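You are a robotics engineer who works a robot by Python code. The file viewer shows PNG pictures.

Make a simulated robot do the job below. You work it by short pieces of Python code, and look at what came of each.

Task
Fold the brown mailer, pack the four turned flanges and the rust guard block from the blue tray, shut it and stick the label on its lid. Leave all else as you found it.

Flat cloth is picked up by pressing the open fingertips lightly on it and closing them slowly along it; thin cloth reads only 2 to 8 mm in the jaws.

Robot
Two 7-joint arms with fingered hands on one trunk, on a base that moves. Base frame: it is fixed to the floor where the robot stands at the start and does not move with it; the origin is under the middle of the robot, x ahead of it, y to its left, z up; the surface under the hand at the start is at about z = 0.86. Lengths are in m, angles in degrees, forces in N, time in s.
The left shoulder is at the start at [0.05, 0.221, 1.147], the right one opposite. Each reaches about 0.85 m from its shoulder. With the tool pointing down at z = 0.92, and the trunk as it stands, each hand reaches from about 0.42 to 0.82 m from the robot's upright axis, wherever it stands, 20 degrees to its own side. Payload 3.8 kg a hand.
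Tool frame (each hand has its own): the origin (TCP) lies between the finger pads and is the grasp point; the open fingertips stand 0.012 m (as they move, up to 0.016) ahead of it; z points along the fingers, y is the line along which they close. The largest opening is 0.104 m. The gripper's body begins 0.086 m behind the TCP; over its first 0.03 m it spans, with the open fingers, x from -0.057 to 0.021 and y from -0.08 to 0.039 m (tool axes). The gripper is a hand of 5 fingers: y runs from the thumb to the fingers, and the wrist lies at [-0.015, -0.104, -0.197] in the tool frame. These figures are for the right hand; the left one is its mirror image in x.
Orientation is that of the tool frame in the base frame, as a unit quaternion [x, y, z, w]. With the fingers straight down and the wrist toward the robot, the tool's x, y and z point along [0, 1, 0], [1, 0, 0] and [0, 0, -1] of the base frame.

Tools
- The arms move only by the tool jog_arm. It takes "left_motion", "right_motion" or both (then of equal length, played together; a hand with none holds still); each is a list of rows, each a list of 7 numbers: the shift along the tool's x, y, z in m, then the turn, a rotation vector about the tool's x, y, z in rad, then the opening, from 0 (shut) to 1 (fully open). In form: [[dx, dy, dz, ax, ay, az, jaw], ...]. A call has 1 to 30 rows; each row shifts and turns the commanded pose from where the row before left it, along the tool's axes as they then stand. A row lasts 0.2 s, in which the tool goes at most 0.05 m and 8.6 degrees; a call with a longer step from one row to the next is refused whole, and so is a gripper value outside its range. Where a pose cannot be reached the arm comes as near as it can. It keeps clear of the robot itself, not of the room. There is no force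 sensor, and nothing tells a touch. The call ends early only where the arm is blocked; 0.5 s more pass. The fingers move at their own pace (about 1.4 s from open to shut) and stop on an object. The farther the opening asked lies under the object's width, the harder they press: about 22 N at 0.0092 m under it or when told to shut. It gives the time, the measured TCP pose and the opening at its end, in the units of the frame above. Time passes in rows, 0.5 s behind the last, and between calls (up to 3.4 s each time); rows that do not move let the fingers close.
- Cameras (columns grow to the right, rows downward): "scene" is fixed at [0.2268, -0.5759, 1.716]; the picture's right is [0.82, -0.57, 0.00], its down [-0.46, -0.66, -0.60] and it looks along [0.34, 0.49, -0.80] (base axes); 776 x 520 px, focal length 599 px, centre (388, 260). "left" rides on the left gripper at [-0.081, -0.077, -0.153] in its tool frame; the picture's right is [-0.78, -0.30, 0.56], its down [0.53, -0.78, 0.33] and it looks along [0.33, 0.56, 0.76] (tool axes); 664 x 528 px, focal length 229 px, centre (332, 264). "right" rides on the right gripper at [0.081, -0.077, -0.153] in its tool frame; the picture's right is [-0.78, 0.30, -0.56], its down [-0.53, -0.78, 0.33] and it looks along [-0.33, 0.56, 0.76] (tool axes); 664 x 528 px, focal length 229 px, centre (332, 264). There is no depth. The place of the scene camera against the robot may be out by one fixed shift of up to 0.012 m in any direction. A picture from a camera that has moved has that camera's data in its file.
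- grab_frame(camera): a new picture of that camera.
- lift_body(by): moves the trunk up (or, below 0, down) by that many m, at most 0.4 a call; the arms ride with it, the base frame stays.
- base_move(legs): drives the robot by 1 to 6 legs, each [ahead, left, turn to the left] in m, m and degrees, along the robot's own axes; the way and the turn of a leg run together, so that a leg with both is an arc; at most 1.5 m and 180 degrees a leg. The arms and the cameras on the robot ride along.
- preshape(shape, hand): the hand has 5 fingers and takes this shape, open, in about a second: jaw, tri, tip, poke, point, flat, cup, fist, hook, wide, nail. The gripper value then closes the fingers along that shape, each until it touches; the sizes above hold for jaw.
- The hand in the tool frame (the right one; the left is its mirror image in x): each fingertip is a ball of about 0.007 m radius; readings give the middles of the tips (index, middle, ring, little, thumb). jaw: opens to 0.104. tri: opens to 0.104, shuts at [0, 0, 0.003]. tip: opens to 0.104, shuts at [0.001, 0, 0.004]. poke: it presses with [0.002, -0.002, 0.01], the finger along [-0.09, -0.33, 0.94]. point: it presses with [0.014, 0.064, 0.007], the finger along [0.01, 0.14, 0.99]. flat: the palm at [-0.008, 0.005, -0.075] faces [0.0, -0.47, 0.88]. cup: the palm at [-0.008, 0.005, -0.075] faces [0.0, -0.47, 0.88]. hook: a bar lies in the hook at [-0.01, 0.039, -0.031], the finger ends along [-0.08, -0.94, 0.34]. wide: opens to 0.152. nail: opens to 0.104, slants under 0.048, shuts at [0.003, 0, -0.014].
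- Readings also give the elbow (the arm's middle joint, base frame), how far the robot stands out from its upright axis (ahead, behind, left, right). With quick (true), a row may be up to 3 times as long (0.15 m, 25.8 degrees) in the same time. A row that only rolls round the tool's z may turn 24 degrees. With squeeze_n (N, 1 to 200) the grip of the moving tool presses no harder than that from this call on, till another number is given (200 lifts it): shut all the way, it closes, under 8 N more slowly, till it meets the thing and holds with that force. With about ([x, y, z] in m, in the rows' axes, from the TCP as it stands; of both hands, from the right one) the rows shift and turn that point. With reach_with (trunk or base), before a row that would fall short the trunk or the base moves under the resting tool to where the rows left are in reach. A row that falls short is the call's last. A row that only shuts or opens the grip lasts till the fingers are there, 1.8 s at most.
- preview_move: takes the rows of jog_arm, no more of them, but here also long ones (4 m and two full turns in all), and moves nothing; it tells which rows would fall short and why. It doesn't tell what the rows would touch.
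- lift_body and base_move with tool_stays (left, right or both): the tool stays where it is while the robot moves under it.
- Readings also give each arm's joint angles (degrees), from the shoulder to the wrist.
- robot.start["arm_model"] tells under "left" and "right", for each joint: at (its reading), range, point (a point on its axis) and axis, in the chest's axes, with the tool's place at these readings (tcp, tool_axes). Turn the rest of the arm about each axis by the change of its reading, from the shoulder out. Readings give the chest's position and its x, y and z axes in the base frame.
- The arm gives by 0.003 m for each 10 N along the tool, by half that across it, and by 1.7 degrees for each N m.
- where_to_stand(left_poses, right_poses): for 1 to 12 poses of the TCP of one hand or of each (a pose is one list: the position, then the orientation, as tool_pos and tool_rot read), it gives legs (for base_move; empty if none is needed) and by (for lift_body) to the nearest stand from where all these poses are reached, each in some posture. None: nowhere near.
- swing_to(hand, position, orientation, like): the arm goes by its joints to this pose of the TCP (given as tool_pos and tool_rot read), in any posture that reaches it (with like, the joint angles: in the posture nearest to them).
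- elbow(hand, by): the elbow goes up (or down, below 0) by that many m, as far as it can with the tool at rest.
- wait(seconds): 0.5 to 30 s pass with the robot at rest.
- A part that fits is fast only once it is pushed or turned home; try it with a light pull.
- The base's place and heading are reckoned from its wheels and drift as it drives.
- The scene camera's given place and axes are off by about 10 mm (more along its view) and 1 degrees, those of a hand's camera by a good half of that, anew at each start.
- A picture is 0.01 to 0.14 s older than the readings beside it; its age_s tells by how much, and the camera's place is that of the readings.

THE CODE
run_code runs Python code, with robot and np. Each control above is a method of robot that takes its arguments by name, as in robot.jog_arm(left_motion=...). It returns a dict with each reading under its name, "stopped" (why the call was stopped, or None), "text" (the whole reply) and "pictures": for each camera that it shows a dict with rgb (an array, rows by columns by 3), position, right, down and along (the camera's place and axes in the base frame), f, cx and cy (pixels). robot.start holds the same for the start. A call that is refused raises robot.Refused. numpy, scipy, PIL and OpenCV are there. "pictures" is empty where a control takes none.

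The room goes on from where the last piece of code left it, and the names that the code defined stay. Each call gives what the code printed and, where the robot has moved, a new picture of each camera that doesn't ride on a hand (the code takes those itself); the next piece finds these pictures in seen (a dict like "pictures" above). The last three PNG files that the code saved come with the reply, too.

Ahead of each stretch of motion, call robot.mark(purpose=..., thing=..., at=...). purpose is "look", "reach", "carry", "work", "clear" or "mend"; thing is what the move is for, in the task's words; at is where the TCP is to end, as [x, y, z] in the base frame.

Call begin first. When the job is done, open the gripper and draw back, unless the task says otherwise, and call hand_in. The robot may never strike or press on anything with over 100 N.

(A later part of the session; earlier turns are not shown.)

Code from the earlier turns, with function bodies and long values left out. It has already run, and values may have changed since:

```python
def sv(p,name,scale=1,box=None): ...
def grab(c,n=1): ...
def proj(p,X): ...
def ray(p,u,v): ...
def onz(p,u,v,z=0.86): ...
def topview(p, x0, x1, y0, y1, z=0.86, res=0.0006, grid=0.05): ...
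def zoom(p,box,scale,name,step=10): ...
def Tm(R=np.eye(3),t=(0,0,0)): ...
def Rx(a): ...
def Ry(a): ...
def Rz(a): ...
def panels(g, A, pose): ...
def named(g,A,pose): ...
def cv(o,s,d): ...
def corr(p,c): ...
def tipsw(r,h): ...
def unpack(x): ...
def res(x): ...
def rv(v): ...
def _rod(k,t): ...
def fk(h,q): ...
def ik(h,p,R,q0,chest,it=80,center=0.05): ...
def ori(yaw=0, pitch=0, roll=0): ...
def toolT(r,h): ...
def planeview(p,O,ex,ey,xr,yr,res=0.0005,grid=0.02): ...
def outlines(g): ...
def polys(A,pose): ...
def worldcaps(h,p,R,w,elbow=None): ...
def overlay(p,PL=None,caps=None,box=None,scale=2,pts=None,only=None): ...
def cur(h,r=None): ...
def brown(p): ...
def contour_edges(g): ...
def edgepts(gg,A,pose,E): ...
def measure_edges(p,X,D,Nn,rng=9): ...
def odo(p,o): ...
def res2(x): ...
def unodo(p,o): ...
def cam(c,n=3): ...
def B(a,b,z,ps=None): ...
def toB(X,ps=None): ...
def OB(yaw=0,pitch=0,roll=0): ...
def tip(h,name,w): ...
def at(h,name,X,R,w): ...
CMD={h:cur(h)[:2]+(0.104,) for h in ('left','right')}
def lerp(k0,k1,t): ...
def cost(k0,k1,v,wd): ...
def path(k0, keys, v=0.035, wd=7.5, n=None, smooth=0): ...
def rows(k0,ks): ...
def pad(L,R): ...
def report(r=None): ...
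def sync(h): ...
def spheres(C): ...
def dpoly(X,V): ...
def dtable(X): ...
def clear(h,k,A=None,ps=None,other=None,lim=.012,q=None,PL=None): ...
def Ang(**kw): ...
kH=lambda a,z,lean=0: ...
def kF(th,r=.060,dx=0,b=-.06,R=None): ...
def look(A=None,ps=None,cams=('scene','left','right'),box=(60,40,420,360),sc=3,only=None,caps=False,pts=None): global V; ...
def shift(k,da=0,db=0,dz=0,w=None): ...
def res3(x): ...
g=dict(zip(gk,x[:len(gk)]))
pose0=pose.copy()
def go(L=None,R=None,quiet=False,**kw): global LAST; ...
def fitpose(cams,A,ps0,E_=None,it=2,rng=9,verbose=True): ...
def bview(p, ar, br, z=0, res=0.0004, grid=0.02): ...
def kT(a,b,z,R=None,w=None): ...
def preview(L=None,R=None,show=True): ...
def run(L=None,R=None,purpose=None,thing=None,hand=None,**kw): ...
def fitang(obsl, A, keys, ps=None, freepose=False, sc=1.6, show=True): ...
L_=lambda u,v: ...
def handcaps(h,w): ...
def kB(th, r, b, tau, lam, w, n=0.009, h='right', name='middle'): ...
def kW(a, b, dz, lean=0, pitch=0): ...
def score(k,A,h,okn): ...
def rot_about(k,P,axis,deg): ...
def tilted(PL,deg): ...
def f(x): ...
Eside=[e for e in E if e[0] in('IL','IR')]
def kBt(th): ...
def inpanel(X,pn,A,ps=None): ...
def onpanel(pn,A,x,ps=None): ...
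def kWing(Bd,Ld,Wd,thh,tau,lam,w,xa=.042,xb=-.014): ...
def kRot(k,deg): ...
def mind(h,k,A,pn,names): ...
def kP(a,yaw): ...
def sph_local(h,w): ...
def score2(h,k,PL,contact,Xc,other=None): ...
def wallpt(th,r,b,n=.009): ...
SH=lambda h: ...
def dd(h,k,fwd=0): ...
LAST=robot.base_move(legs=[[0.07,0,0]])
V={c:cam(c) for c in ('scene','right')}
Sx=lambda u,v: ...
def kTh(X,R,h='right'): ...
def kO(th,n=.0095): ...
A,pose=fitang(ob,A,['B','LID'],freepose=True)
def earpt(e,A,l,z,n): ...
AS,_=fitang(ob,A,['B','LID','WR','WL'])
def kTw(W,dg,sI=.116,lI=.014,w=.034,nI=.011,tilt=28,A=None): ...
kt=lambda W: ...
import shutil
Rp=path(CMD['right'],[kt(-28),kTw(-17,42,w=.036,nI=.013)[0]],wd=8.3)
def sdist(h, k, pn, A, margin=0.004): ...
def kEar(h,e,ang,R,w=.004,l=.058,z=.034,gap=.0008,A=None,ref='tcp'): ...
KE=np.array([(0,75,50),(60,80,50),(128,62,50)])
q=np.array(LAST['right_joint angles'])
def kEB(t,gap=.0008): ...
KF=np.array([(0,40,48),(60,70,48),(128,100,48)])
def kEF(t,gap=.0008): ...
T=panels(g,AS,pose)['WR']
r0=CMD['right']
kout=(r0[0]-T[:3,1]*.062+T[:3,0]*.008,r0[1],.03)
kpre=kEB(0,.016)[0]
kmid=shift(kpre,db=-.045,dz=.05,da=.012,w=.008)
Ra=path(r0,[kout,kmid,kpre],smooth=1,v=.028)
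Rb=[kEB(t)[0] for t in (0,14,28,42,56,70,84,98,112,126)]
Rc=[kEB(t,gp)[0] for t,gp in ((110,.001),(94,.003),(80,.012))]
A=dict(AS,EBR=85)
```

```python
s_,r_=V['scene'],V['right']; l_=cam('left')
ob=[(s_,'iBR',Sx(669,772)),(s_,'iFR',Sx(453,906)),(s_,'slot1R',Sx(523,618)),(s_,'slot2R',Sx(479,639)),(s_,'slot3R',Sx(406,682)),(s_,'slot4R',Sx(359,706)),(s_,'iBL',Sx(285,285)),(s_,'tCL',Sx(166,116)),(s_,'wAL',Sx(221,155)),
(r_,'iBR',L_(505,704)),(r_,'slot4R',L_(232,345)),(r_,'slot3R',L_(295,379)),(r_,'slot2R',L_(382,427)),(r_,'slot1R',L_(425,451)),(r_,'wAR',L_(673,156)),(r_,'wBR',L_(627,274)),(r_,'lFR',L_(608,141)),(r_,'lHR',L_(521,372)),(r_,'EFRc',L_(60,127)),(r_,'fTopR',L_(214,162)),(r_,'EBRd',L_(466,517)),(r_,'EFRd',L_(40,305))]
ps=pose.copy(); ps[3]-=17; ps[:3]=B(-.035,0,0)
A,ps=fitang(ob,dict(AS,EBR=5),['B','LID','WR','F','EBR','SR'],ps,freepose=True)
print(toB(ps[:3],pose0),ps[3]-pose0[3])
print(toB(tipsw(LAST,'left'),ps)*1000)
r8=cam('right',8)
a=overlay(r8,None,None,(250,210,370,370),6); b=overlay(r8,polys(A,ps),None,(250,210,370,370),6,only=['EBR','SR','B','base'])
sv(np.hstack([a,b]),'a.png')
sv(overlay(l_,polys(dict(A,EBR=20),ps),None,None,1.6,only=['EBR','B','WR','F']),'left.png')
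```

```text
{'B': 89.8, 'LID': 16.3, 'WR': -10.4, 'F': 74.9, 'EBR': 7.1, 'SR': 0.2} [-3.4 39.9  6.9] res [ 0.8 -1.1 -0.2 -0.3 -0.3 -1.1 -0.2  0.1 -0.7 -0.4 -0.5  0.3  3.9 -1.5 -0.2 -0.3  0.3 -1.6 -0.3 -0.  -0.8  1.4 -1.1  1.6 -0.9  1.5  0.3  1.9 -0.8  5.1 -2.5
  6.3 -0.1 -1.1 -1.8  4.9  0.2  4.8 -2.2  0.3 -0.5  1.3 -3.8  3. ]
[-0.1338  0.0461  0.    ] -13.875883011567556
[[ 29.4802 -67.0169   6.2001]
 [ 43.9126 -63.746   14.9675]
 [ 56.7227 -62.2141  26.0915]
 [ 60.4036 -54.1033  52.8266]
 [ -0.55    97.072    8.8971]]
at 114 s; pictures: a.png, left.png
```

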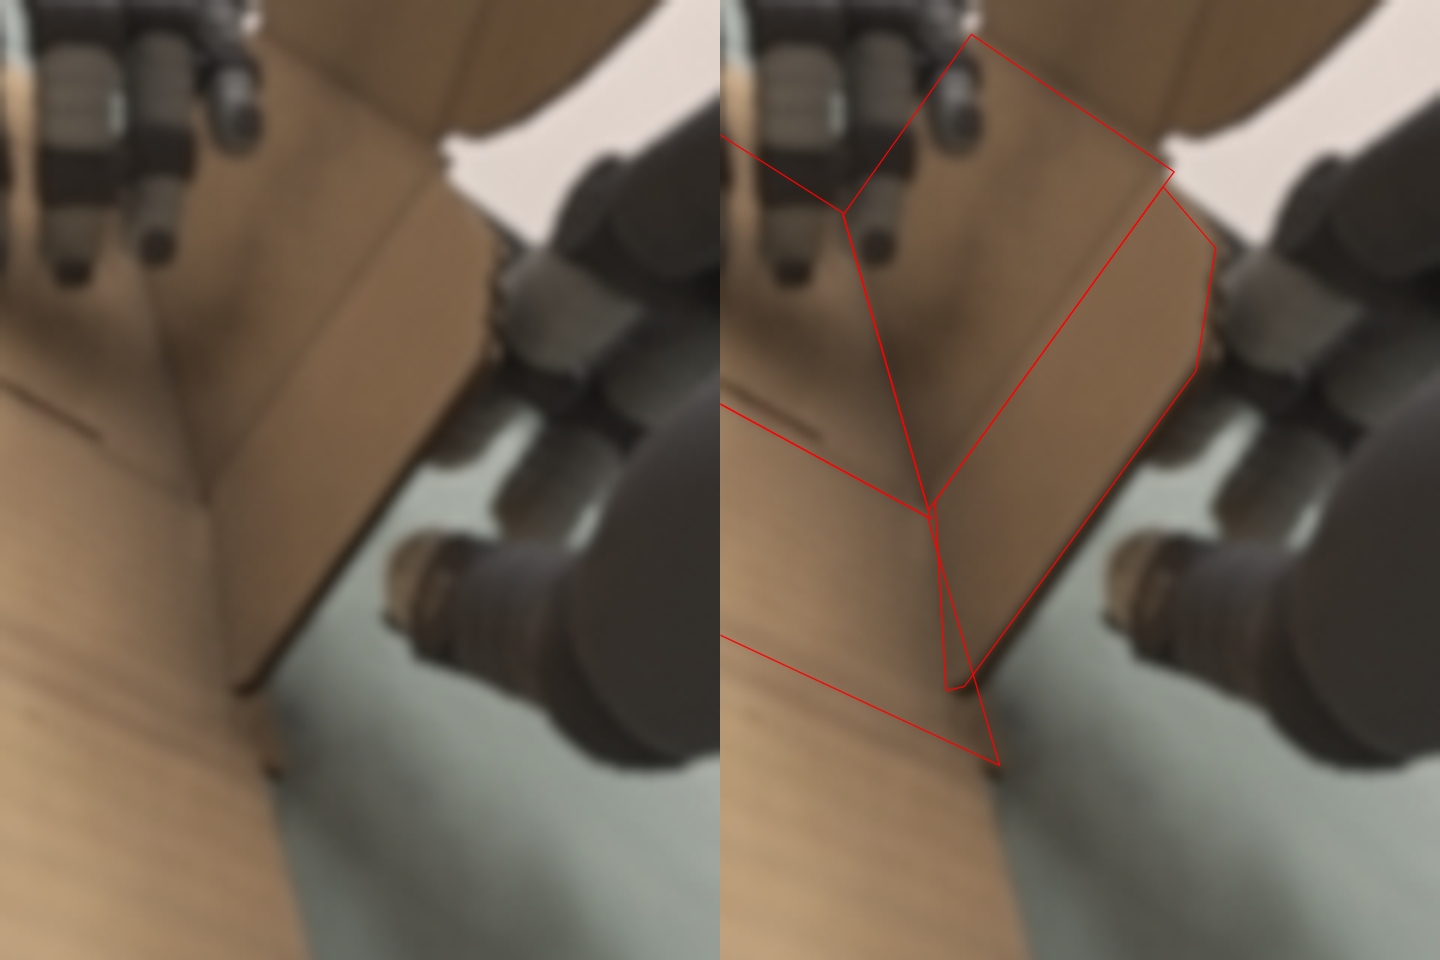

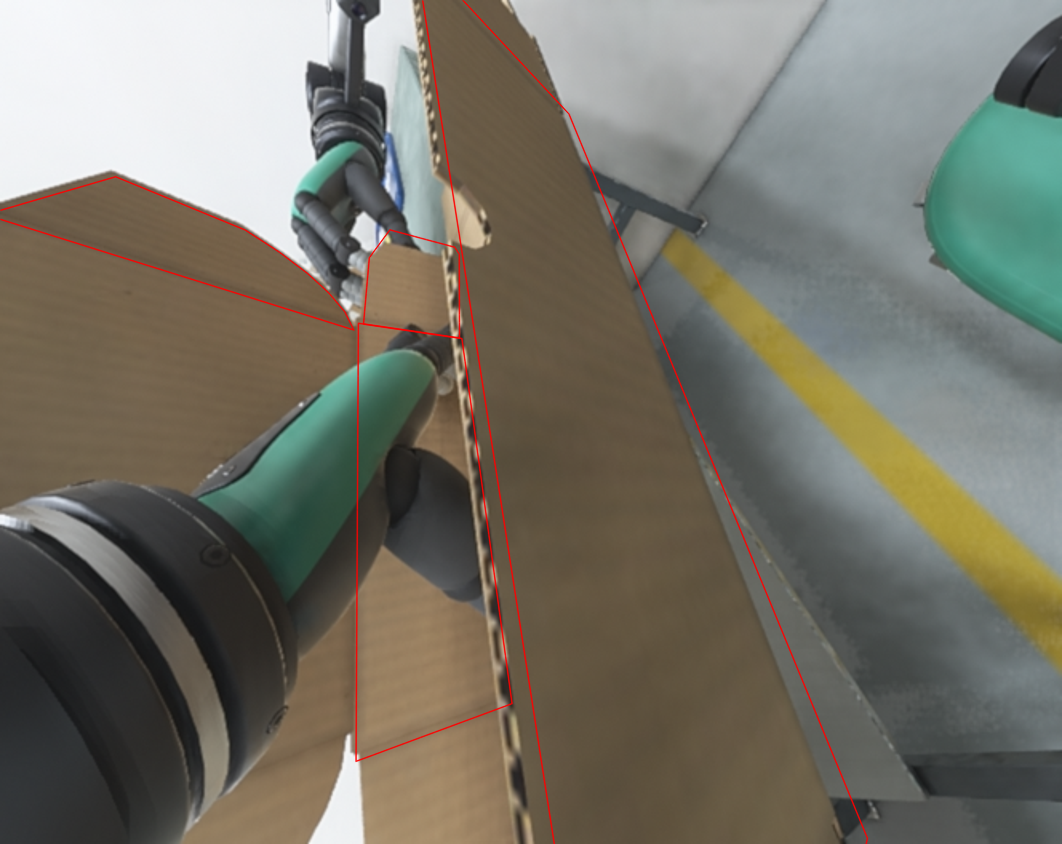

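```python
pose=ps.copy(); AS=dict(A); AS['F']=77; AS['SR']=0
sync('right')
pl,Rl,_=cur('left'); thL=tipsw(LAST,'left')[4]
lp=shift(rot_about((pl,Rl,.104),thL,Rl[:,0]*[1,1,0],-3.0),dz=-.0035)
print('left fingers',toB(lp[0]+lp[1]@np.array(LAST['left_fingertips'][0]))*1000)
w6=.06
def kTR(X,yaw,pit,w=w6,rol=0): return at('right','thumb',X,OB(yaw,pit,rol),w)
AF=dict(AS)
k_pre=kTR(onpanel('F',AS,(-.028,-.098,-.022)),62,58); k_c=kTR(onpanel('F',AS,(-.028,-.098,-.009)),62,58)
r0=CMD['right']
Rp=path(r0,[shift(r0,db=-.06,dz=.035,da=.012,w=.02),kTR(B(-.06,-.27,.085),75,55,.05),kTR(B(-.135,-.2,.07),66,56),k_pre],smooth=2,v=.035)
q=np.array(LAST['right_joint angles'])
for k in Rp: print(clear('right',k,AS,lim=.01,other=cur('left'),q=q))
Rq=[k_c]+[rot_about(k_c,thL,[0,0,1],d) for d in (2,5,8,10.5,12)]
print(preview([lp],Rp+Rq))
```

```text
left fingers [ 29.4615 -66.9316  11.4288]
q[-1, 29, 4, 90, 116, -75, -90] 
q[-5, 27, 11, 95, 115, -78, -87] 
q[-13, 24, 17, 104, 115, -78, -85] 
q[-20, 19, 22, 112, 114, -79, -85] 
q[-28, 14, 26, 119, 114, -79, -85] 
q[-35, 8, 28, 125, 114, -79, -87] 
q[-43, 2, 27, 131, 113, -77, -91] 
q[-50, -2, 22, 135, 111, -73, -97] 
q[-55, -3, 14, 136, 109, -66, -103] 
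q[-56, 0, 6, 135, 109, -58, -109] 
q[-53, 2, -1, 131, 109, -51, -112] 
q[-48, 3, -7, 127, 109, -45, -116] F:index3,6
preview(18 rows): every row is in reach
True
at 114 s; pictures: scene
```

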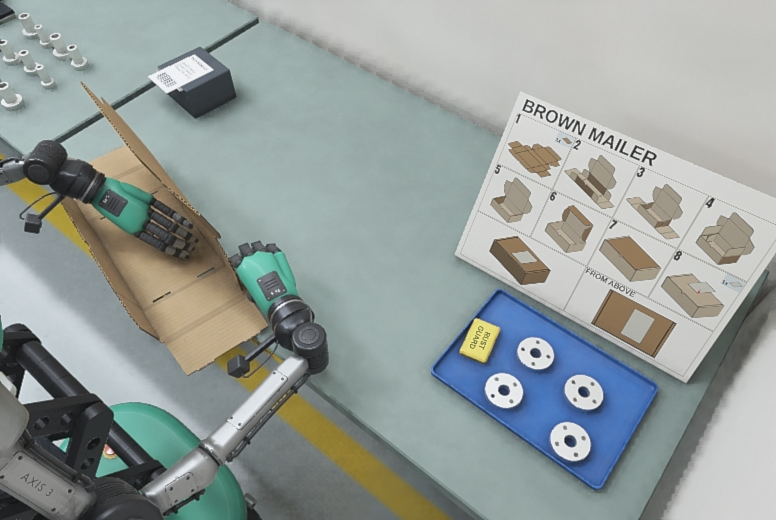

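```python
w6=.074
def kTR(X,yaw,pit,w=.074,rol=0): return at('right','thumb',X,OB(yaw,pit,rol),w)
k_pre=kTR(onpanel('F',AS,(-.028,-.098,-.022)),62,58); k_c=kTR(onpanel('F',AS,(-.028,-.098,-.009)),62,58)
Rp=path(r0,[shift(r0,db=-.06,dz=.035,da=.012,w=.02),kTR(B(-.06,-.27,.085),75,55,.05),kTR(B(-.135,-.2,.07),66,56),k_pre],smooth=2,v=.035)
Rq=[k_c]+[rot_about(k_c,thL,[0,0,1],d) for d in (2,5,8,10.5,12)]
Lp=[CMD['left']]*(len(Rp)-3)+[lerp(CMD['left'],lp,t) for t in (.4,.8,1)]
run(Lp,Rp+Rq,'mend','brown mailer')
pk=rot_about((pose[:3].copy(),np.eye(3),0),thL,[0,0,1],12); pose=np.r_[pk[0],pose[3]+12]
V={'scene':cam('scene')}
pose=fitpose([V['scene']],AS,pose,Eside,it=3,rng=10)
look(AS,cams=('scene','right'),box=(20,40,420,400),sc=2.7)
```

```text
left tcp [25.2 14.8 -2.5] err [ 0.7 -1.2  0.4] rot [ 0.6  0.1 -0. ] w 0.1519 q [  4  34 -30 119  48 -53 -65]
right tcp [-47.6 -93.2  65.7] err [-0.5 -0.4  2.1] rot [ 0.2  0.  -0.1] w 0.075 q [ -31   21   -8  121  116  -45 -104]
t 118.8 stopped None chest z 1.2526
fit [14] rms 0.07 rel start [-112.5   41.3    0. ] -3.6
at 119 s; pictures: scene, scene.png, right.png
```

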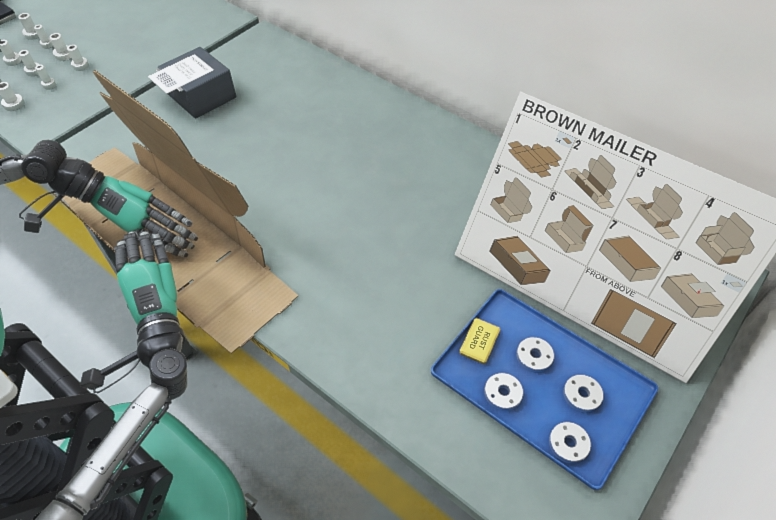

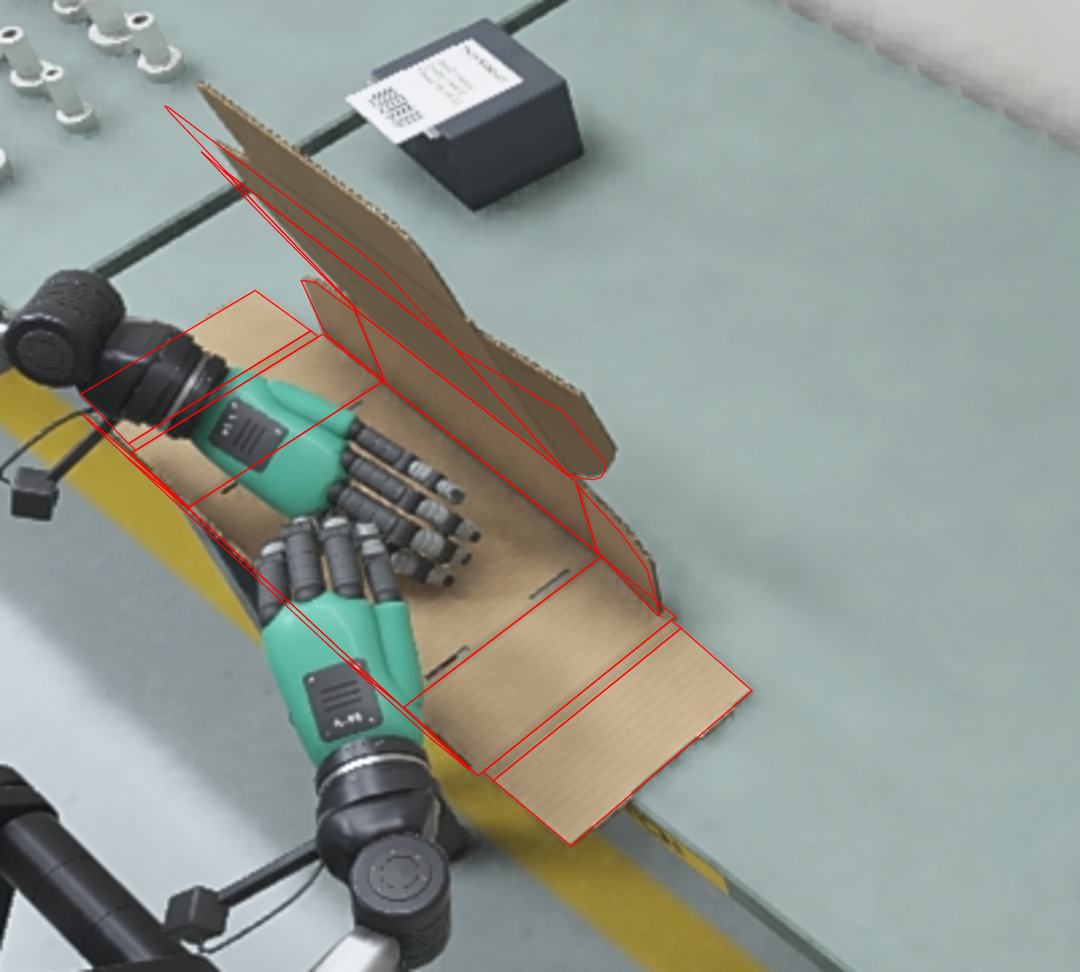

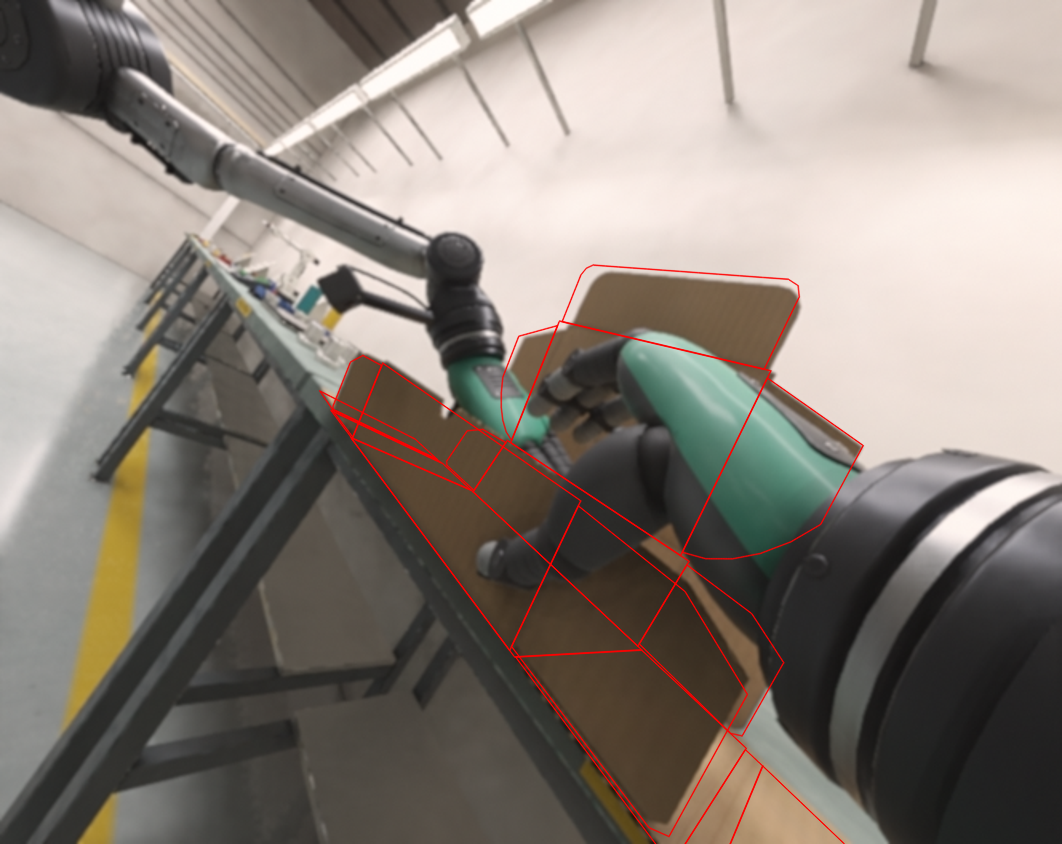

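```python
AS.update(B=87,LID=12,F=78,EBR=5,WR=-12)
sync('left'); sync('right')
lc=kW(-.004,.072,.010,12); ld=kW(-.004,.072,-.009,12,-3)
Lp=path(CMD['left'],[shift(CMD['left'],dz=.012,db=.01),lc],v=.025,smooth=1)+[lerp(lc,ld,t) for t in (.45,.75,1)]
KF=np.array([(0,50,60),(60,78,60),(128,98,60)])
def kEF(t,gap=.0008):
    return kEar('right','EFR',t,OB(np.interp(t,KF[:,0],KF[:,1]),np.interp(t,KF[:,0],KF[:,2])),w=.074,l=.056,z=np.interp(t,[0,90],[.026,.026]),gap=gap,A=dict(AS,F=np.interp(t,[0,20,90,128],[78,82,78,76])),ref='thumb')
q=np.array(LAST['right_joint angles'])
for t in (0,30,60,90,110,128):
    k,A,nm=kEF(t); print(t,nm,(toB(k[0])*1000).round(),clear('right',k,A,lim=.008,other=ld,q=q),'||',clear('left',ld,A,lim=.01).split('SL')[0])
kpre=kEF(0,.012)[0]
Ra=path(CMD['right'],[shift(CMD['right'],da=-.014,db=-.012),kpre],v=.02,smooth=1)
for k in Ra: print(clear('right',k,AS,lim=.006),end=' / ')
```

```text
0 thumb3 [ -81. -160.   63.] q[-40, 6, 9, 122, 117, -54, -108] EFR:thumb3,1 || base:index3,-7 
30 thumb3 [ -55. -154.   68.] q[-26, 12, 9, 114, 114, -65, -97] EFR:thumb3,1 || base:index3,-7 
60 thumb3 [ -37. -135.   73.] q[-13, 16, 4, 105, 114, -75, -92] EFR:thumb3,1 || base:index3,-7 
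90 thumb3 [ -30. -107.   76.] q[-4, 17, -3, 99, 114, -79, -90] EFR:thumb3,1 || base:index3,-7 
110 thumb3 [-34. -88.  77.] q[1, 18, -7, 95, 114, -81, -90] EFR:thumb3,1 || base:index3,-7 
128 thumb3 [-42. -71.  76.] q[4, 18, -11, 93, 115, -83, -90] EFR:thumb3,1 || base:index3,-7 
 /  /  /  /  /
at 119 s; pictures: none, as the robot has not moved
```

```python
import inspect
print(AS, pose)
print(len(Lp),len(Ra))
look(AS,pose)
```

```text
{'F': 78, 'B': 87, 'EFL': 0, 'EFR': 0, 'EBL': 0, 'EBR': 5, 'SL': 0, 'SR': 0, 'RL': 0, 'RR': 0, 'IL': 0, 'IR': 0, 'LID': 12, 'WL': np.float64(-4.279882543931885), 'WR': -12, 'T': 0} [ 0.2803  0.2182  0.8625 13.6431]
6 5
at 119 s; pictures: scene.png, left.png, right.png
```

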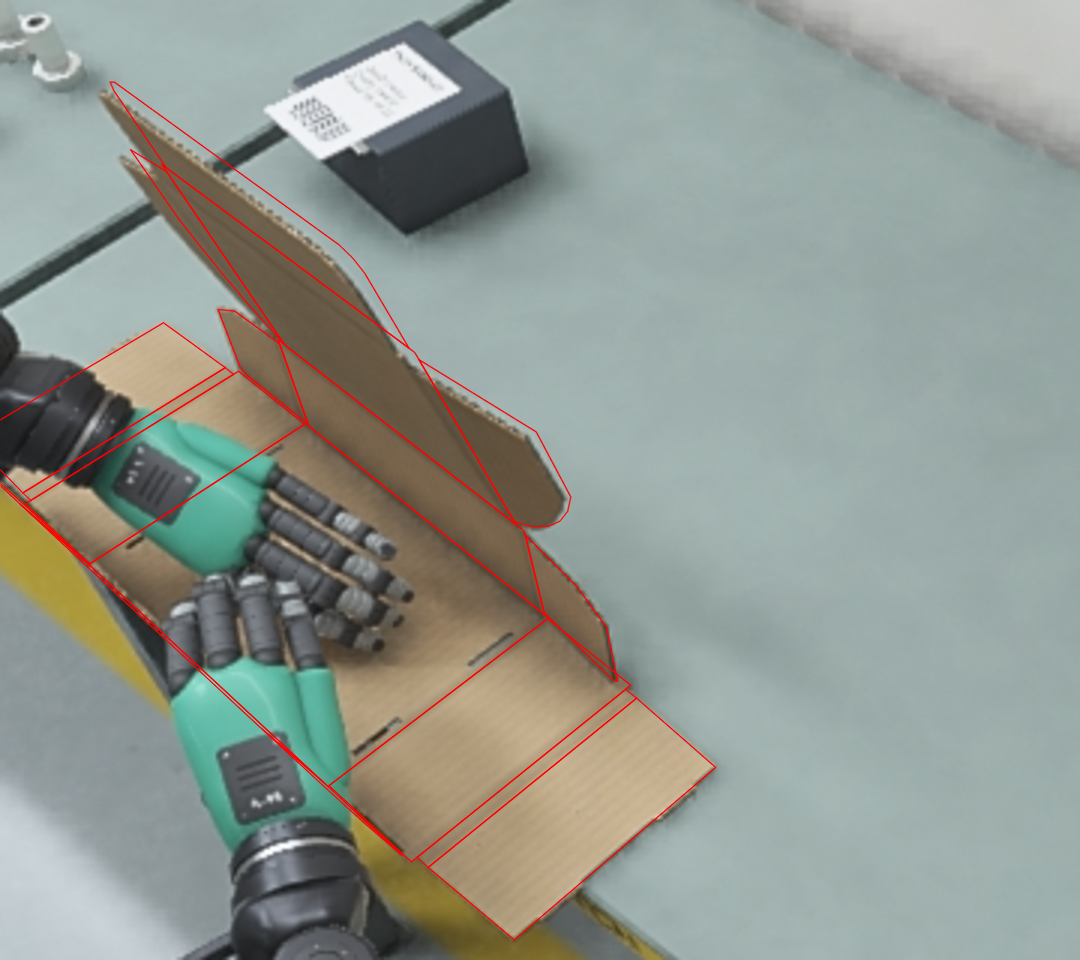

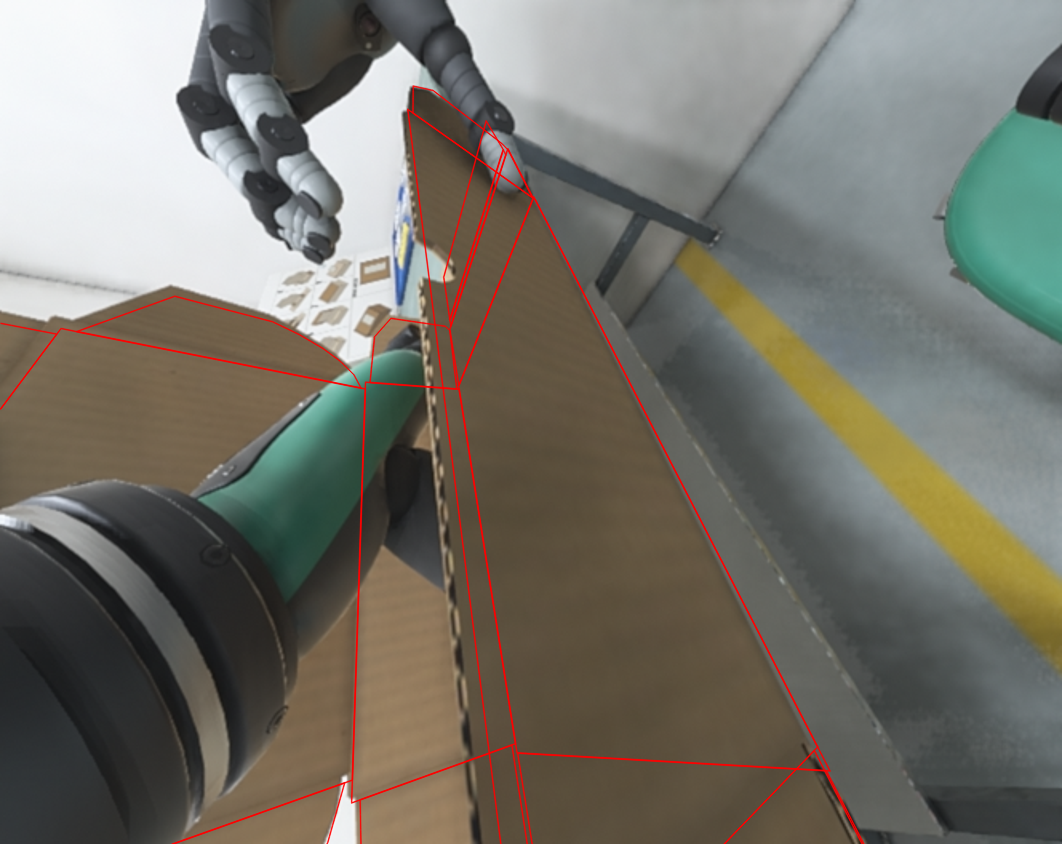

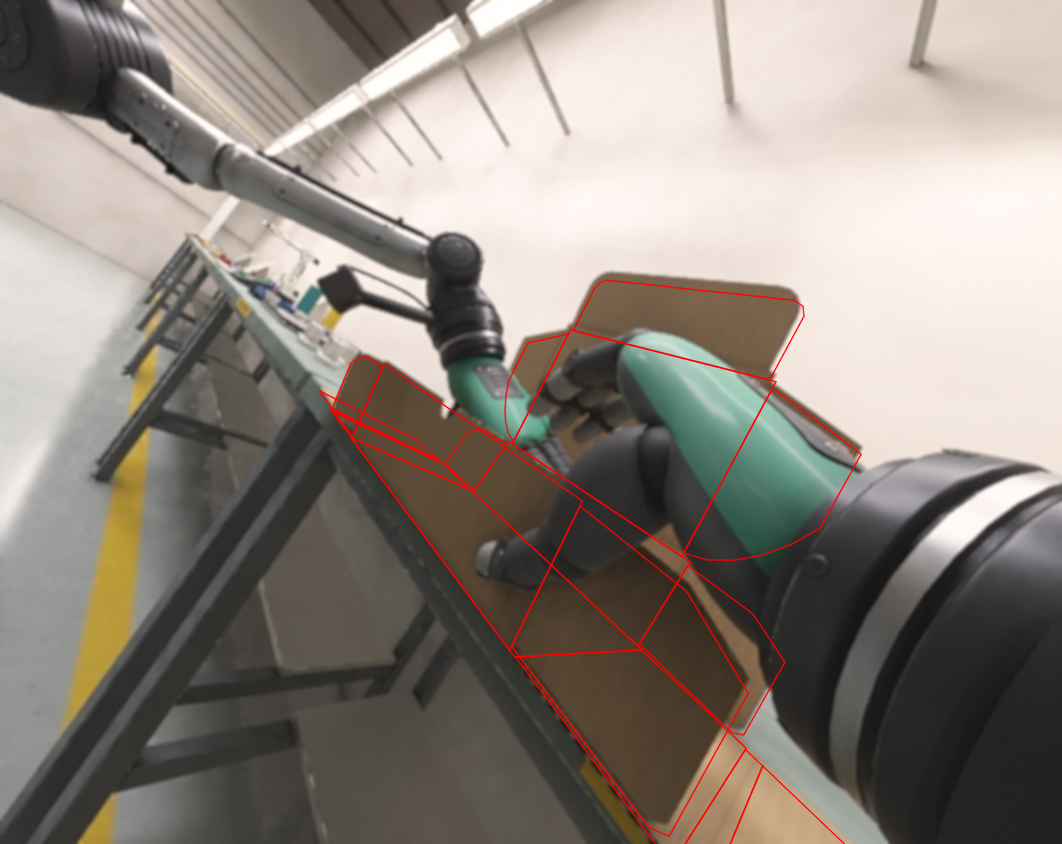

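```python
print(KF)
for kl,kr in zip(Lp,Ra+[Ra[-1]]):
    print((toB(kl[0],pose)*1000).round(),(toB(kr[0],pose)*1000).round(), '|',clear('left',kl,AS,other=kr),'|',clear('right',kr,AS))
for t in (0,14,28,42,56,70,84,98,112,128):
    k,A,nm=kEF(t); print(t,nm,(toB(k[0],pose)*1000).round(),clear('right',k,A,other=Lp[-1]))
```

```text
[[  0  50  60]
 [ 60  78  60]
 [128  98  60]]
[ 5. 33.  8.] [-96. -92.  65.] | base:thumb3,9 SL:thumb3,10 table:thumb3,11 | F:thumb1,11 EFR:thumb1,11
[ 3. 52.  6.] [ -97. -109.   64.] | base:index3,12 SL:thumb3,10 table:thumb3,12 | 
[ 1. 71.  4.] [ -95. -126.   63.] | base:index3,9 SL:thumb3,10 table:index3,11 | 
[ 1. 71. -6.] [ -93. -143.   62.] | base:index3,-3 SL:thumb3,2 table:index3,-2 | 
[  1.  72. -13.] [ -92. -160.   61.] | base:middle3,-7 SL:thumb3,-4 table:index3,-10 | 
[  1.  72. -19.] [ -92. -160.   61.] | base:index3,-7 SL:thumb3,-6 table:index3,-17 | 
0 thumb3 [ -81. -160.   63.] EFR:thumb3,1
14 thumb3 [ -68. -159.   66.] EFR:thumb3,1
28 thumb3 [ -56. -155.   68.] EFR:thumb3,1
42 thumb3 [ -47. -148.   70.] EFR:thumb3,1
56 thumb3 [ -39. -138.   72.] EFR:thumb3,1
70 thumb3 [ -33. -126.   74.] EFR:thumb3,1
84 thumb3 [ -30. -113.   76.] EFR:thumb3,1
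98 thumb3 [-31. -99.  77.] EFR:thumb3,1
112 thumb3 [-34. -86.  77.] EFR:thumb3,1
128 thumb3 [-42. -71.  76.] EFR:thumb3,1
at 119 s; pictures: none, as the robot has not moved
```

```python
run(Lp,Ra,'reach','front right ear of the mailer')
run(None,[kEF(t)[0] for t in (0,14,28,42,56)],'work','front right ear of the mailer')
look(kEF(56)[1],pose)
```

```text
left tcp [ 1.1 71.4 -7.8] err [ 0.2 -0.4 11.4] rot [-3.4 -0.6  0.2] w 0.1518 q [ 14  38 -28 110  66 -70 -65]
right tcp [ -91.6 -160.5   60.2] err [ 0.1 -0.4 -0.4] rot [-0.4  0.1  0. ] w 0.0747 q [ -43   14    6  123  126  -48 -114]
t 121.2 stopped None chest z 1.2513
left tcp [ 1.3 70.4 -7.2] err [ 0.4 -1.5 12. ] rot [-3.5 -0.7  0.2] w 0.1521 q [ 14  38 -28 110  66 -70 -65]
right tcp [ -38.3 -138.8   72. ] err [ 0.6 -1.  -0.1] rot [-0.4  0.   0.3] w 0.0751 q [-14  30  -4 106 127 -63 -99]
t 122.7 stopped None chest z 1.2505
at 123 s; pictures: scene, scene.png, left.png, right.png
```

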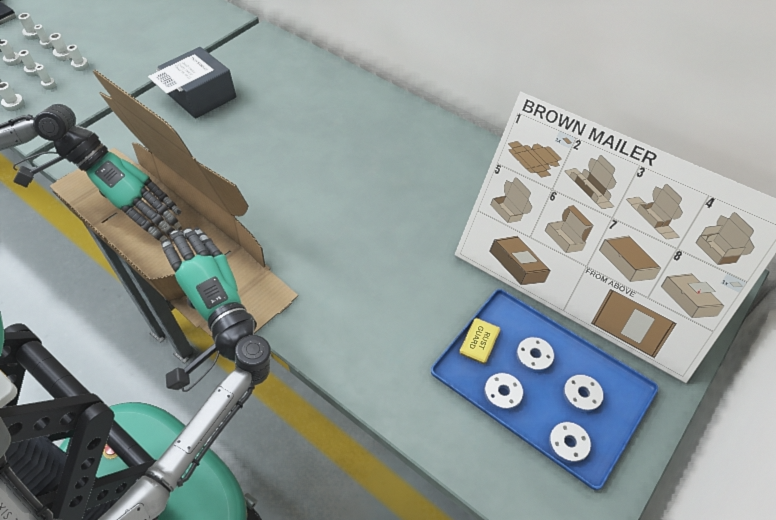

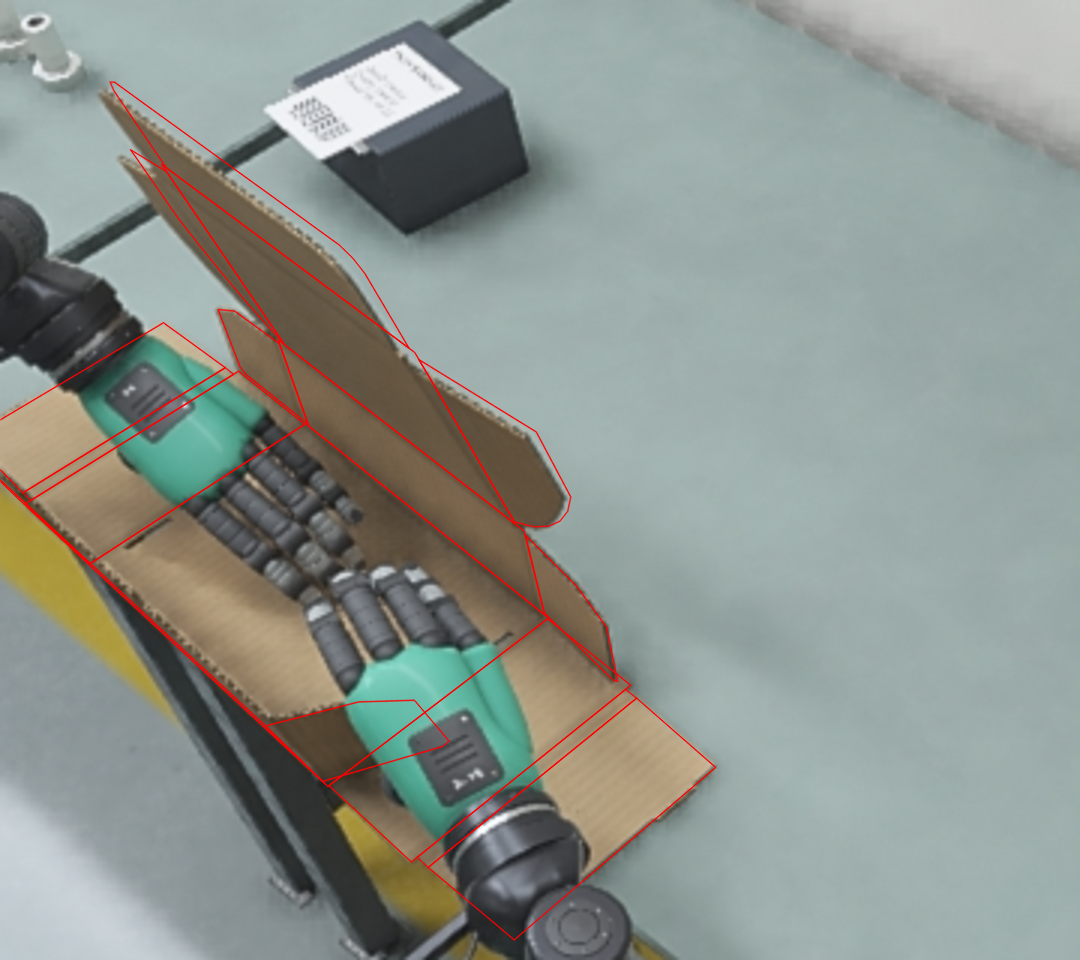

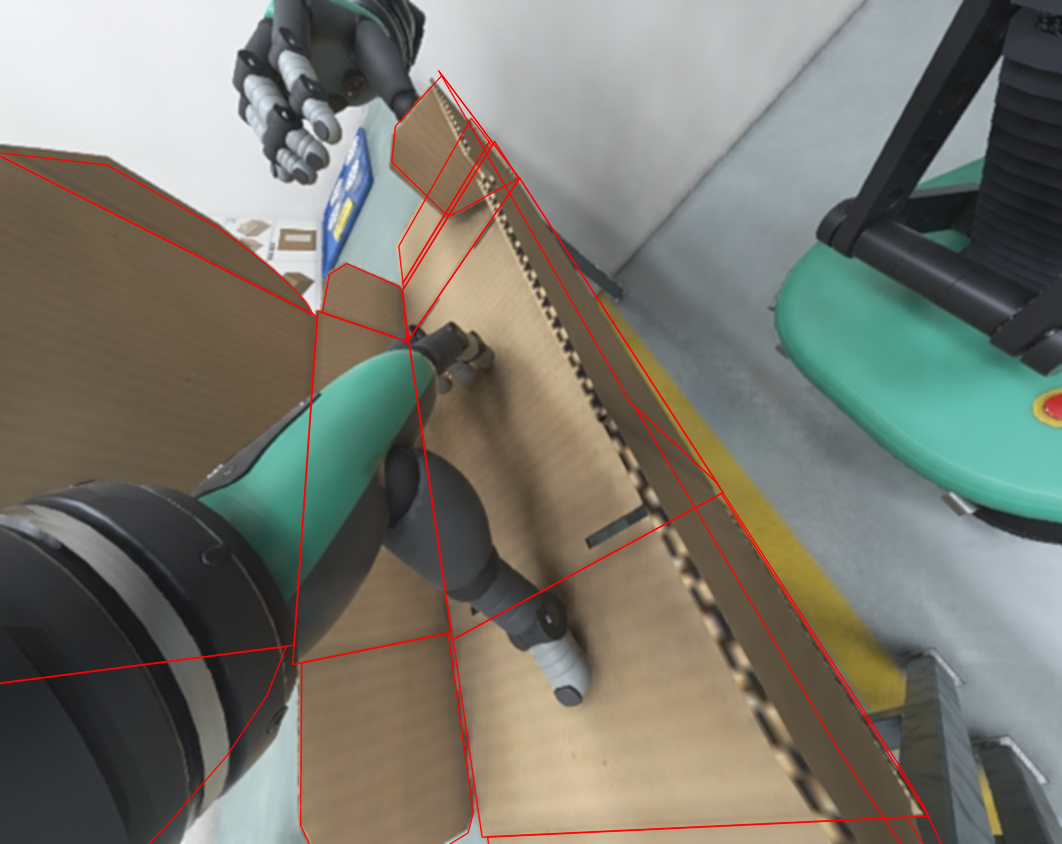

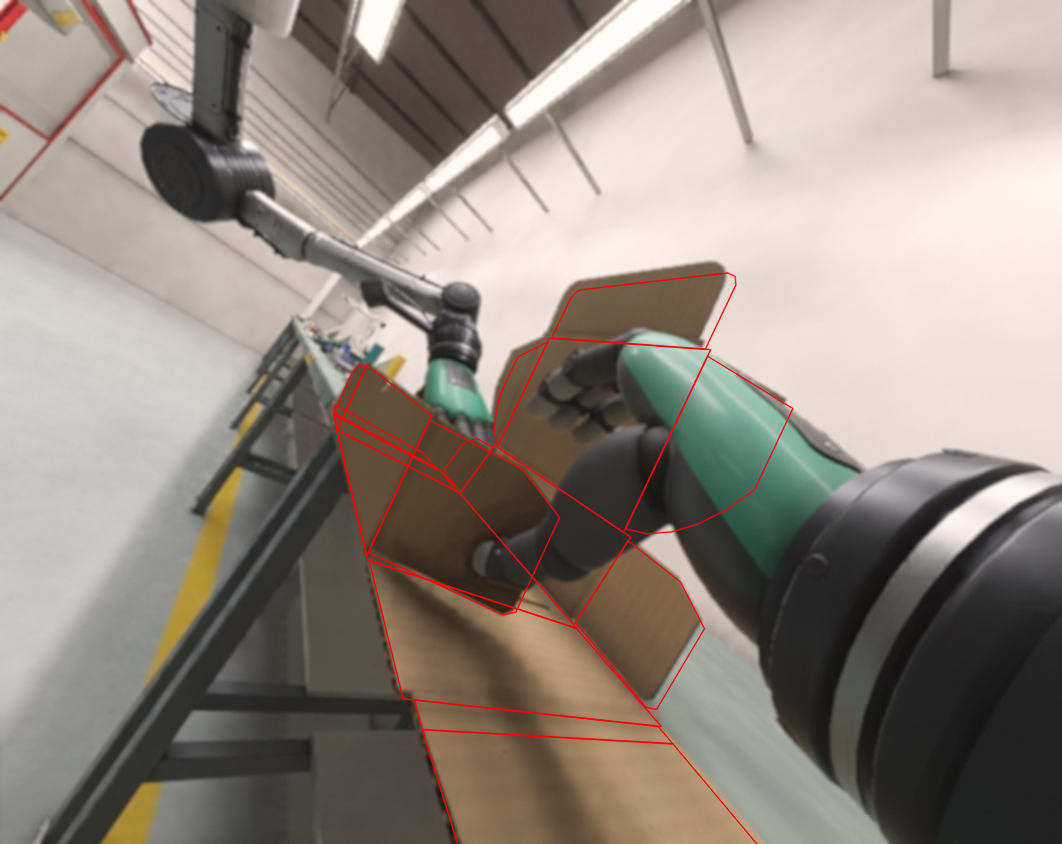

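```python
AS['LID']=15
for t in (98,128): print(clear('right',kEF(t)[0],kEF(t)[1],other=CMD['left'],lim=.03))
run(None,[kEF(t)[0] for t in (70,84,98,112,122,130)],'work','front right ear of the mailer')
look(kEF(130)[1],pose)
```

```text
EFR:thumb3,1
EFR:thumb3,1
left tcp [ 1.1 70.5 -7. ] err [ 0.3 -1.3 12.2] rot [-3.5 -0.6  0.2] w 0.1515 q [ 14  38 -28 110  66 -70 -65]
right tcp [-44.2 -70.   74.1] err [-0.9 -0.4 -1.8] rot [-0.4 -0.2  0. ] w 0.0725 q [  6  26 -20  93 124 -76 -94]
t 124.4 stopped None chest z 1.2505
at 124 s; pictures: scene, scene.png, left.png, right.png
```

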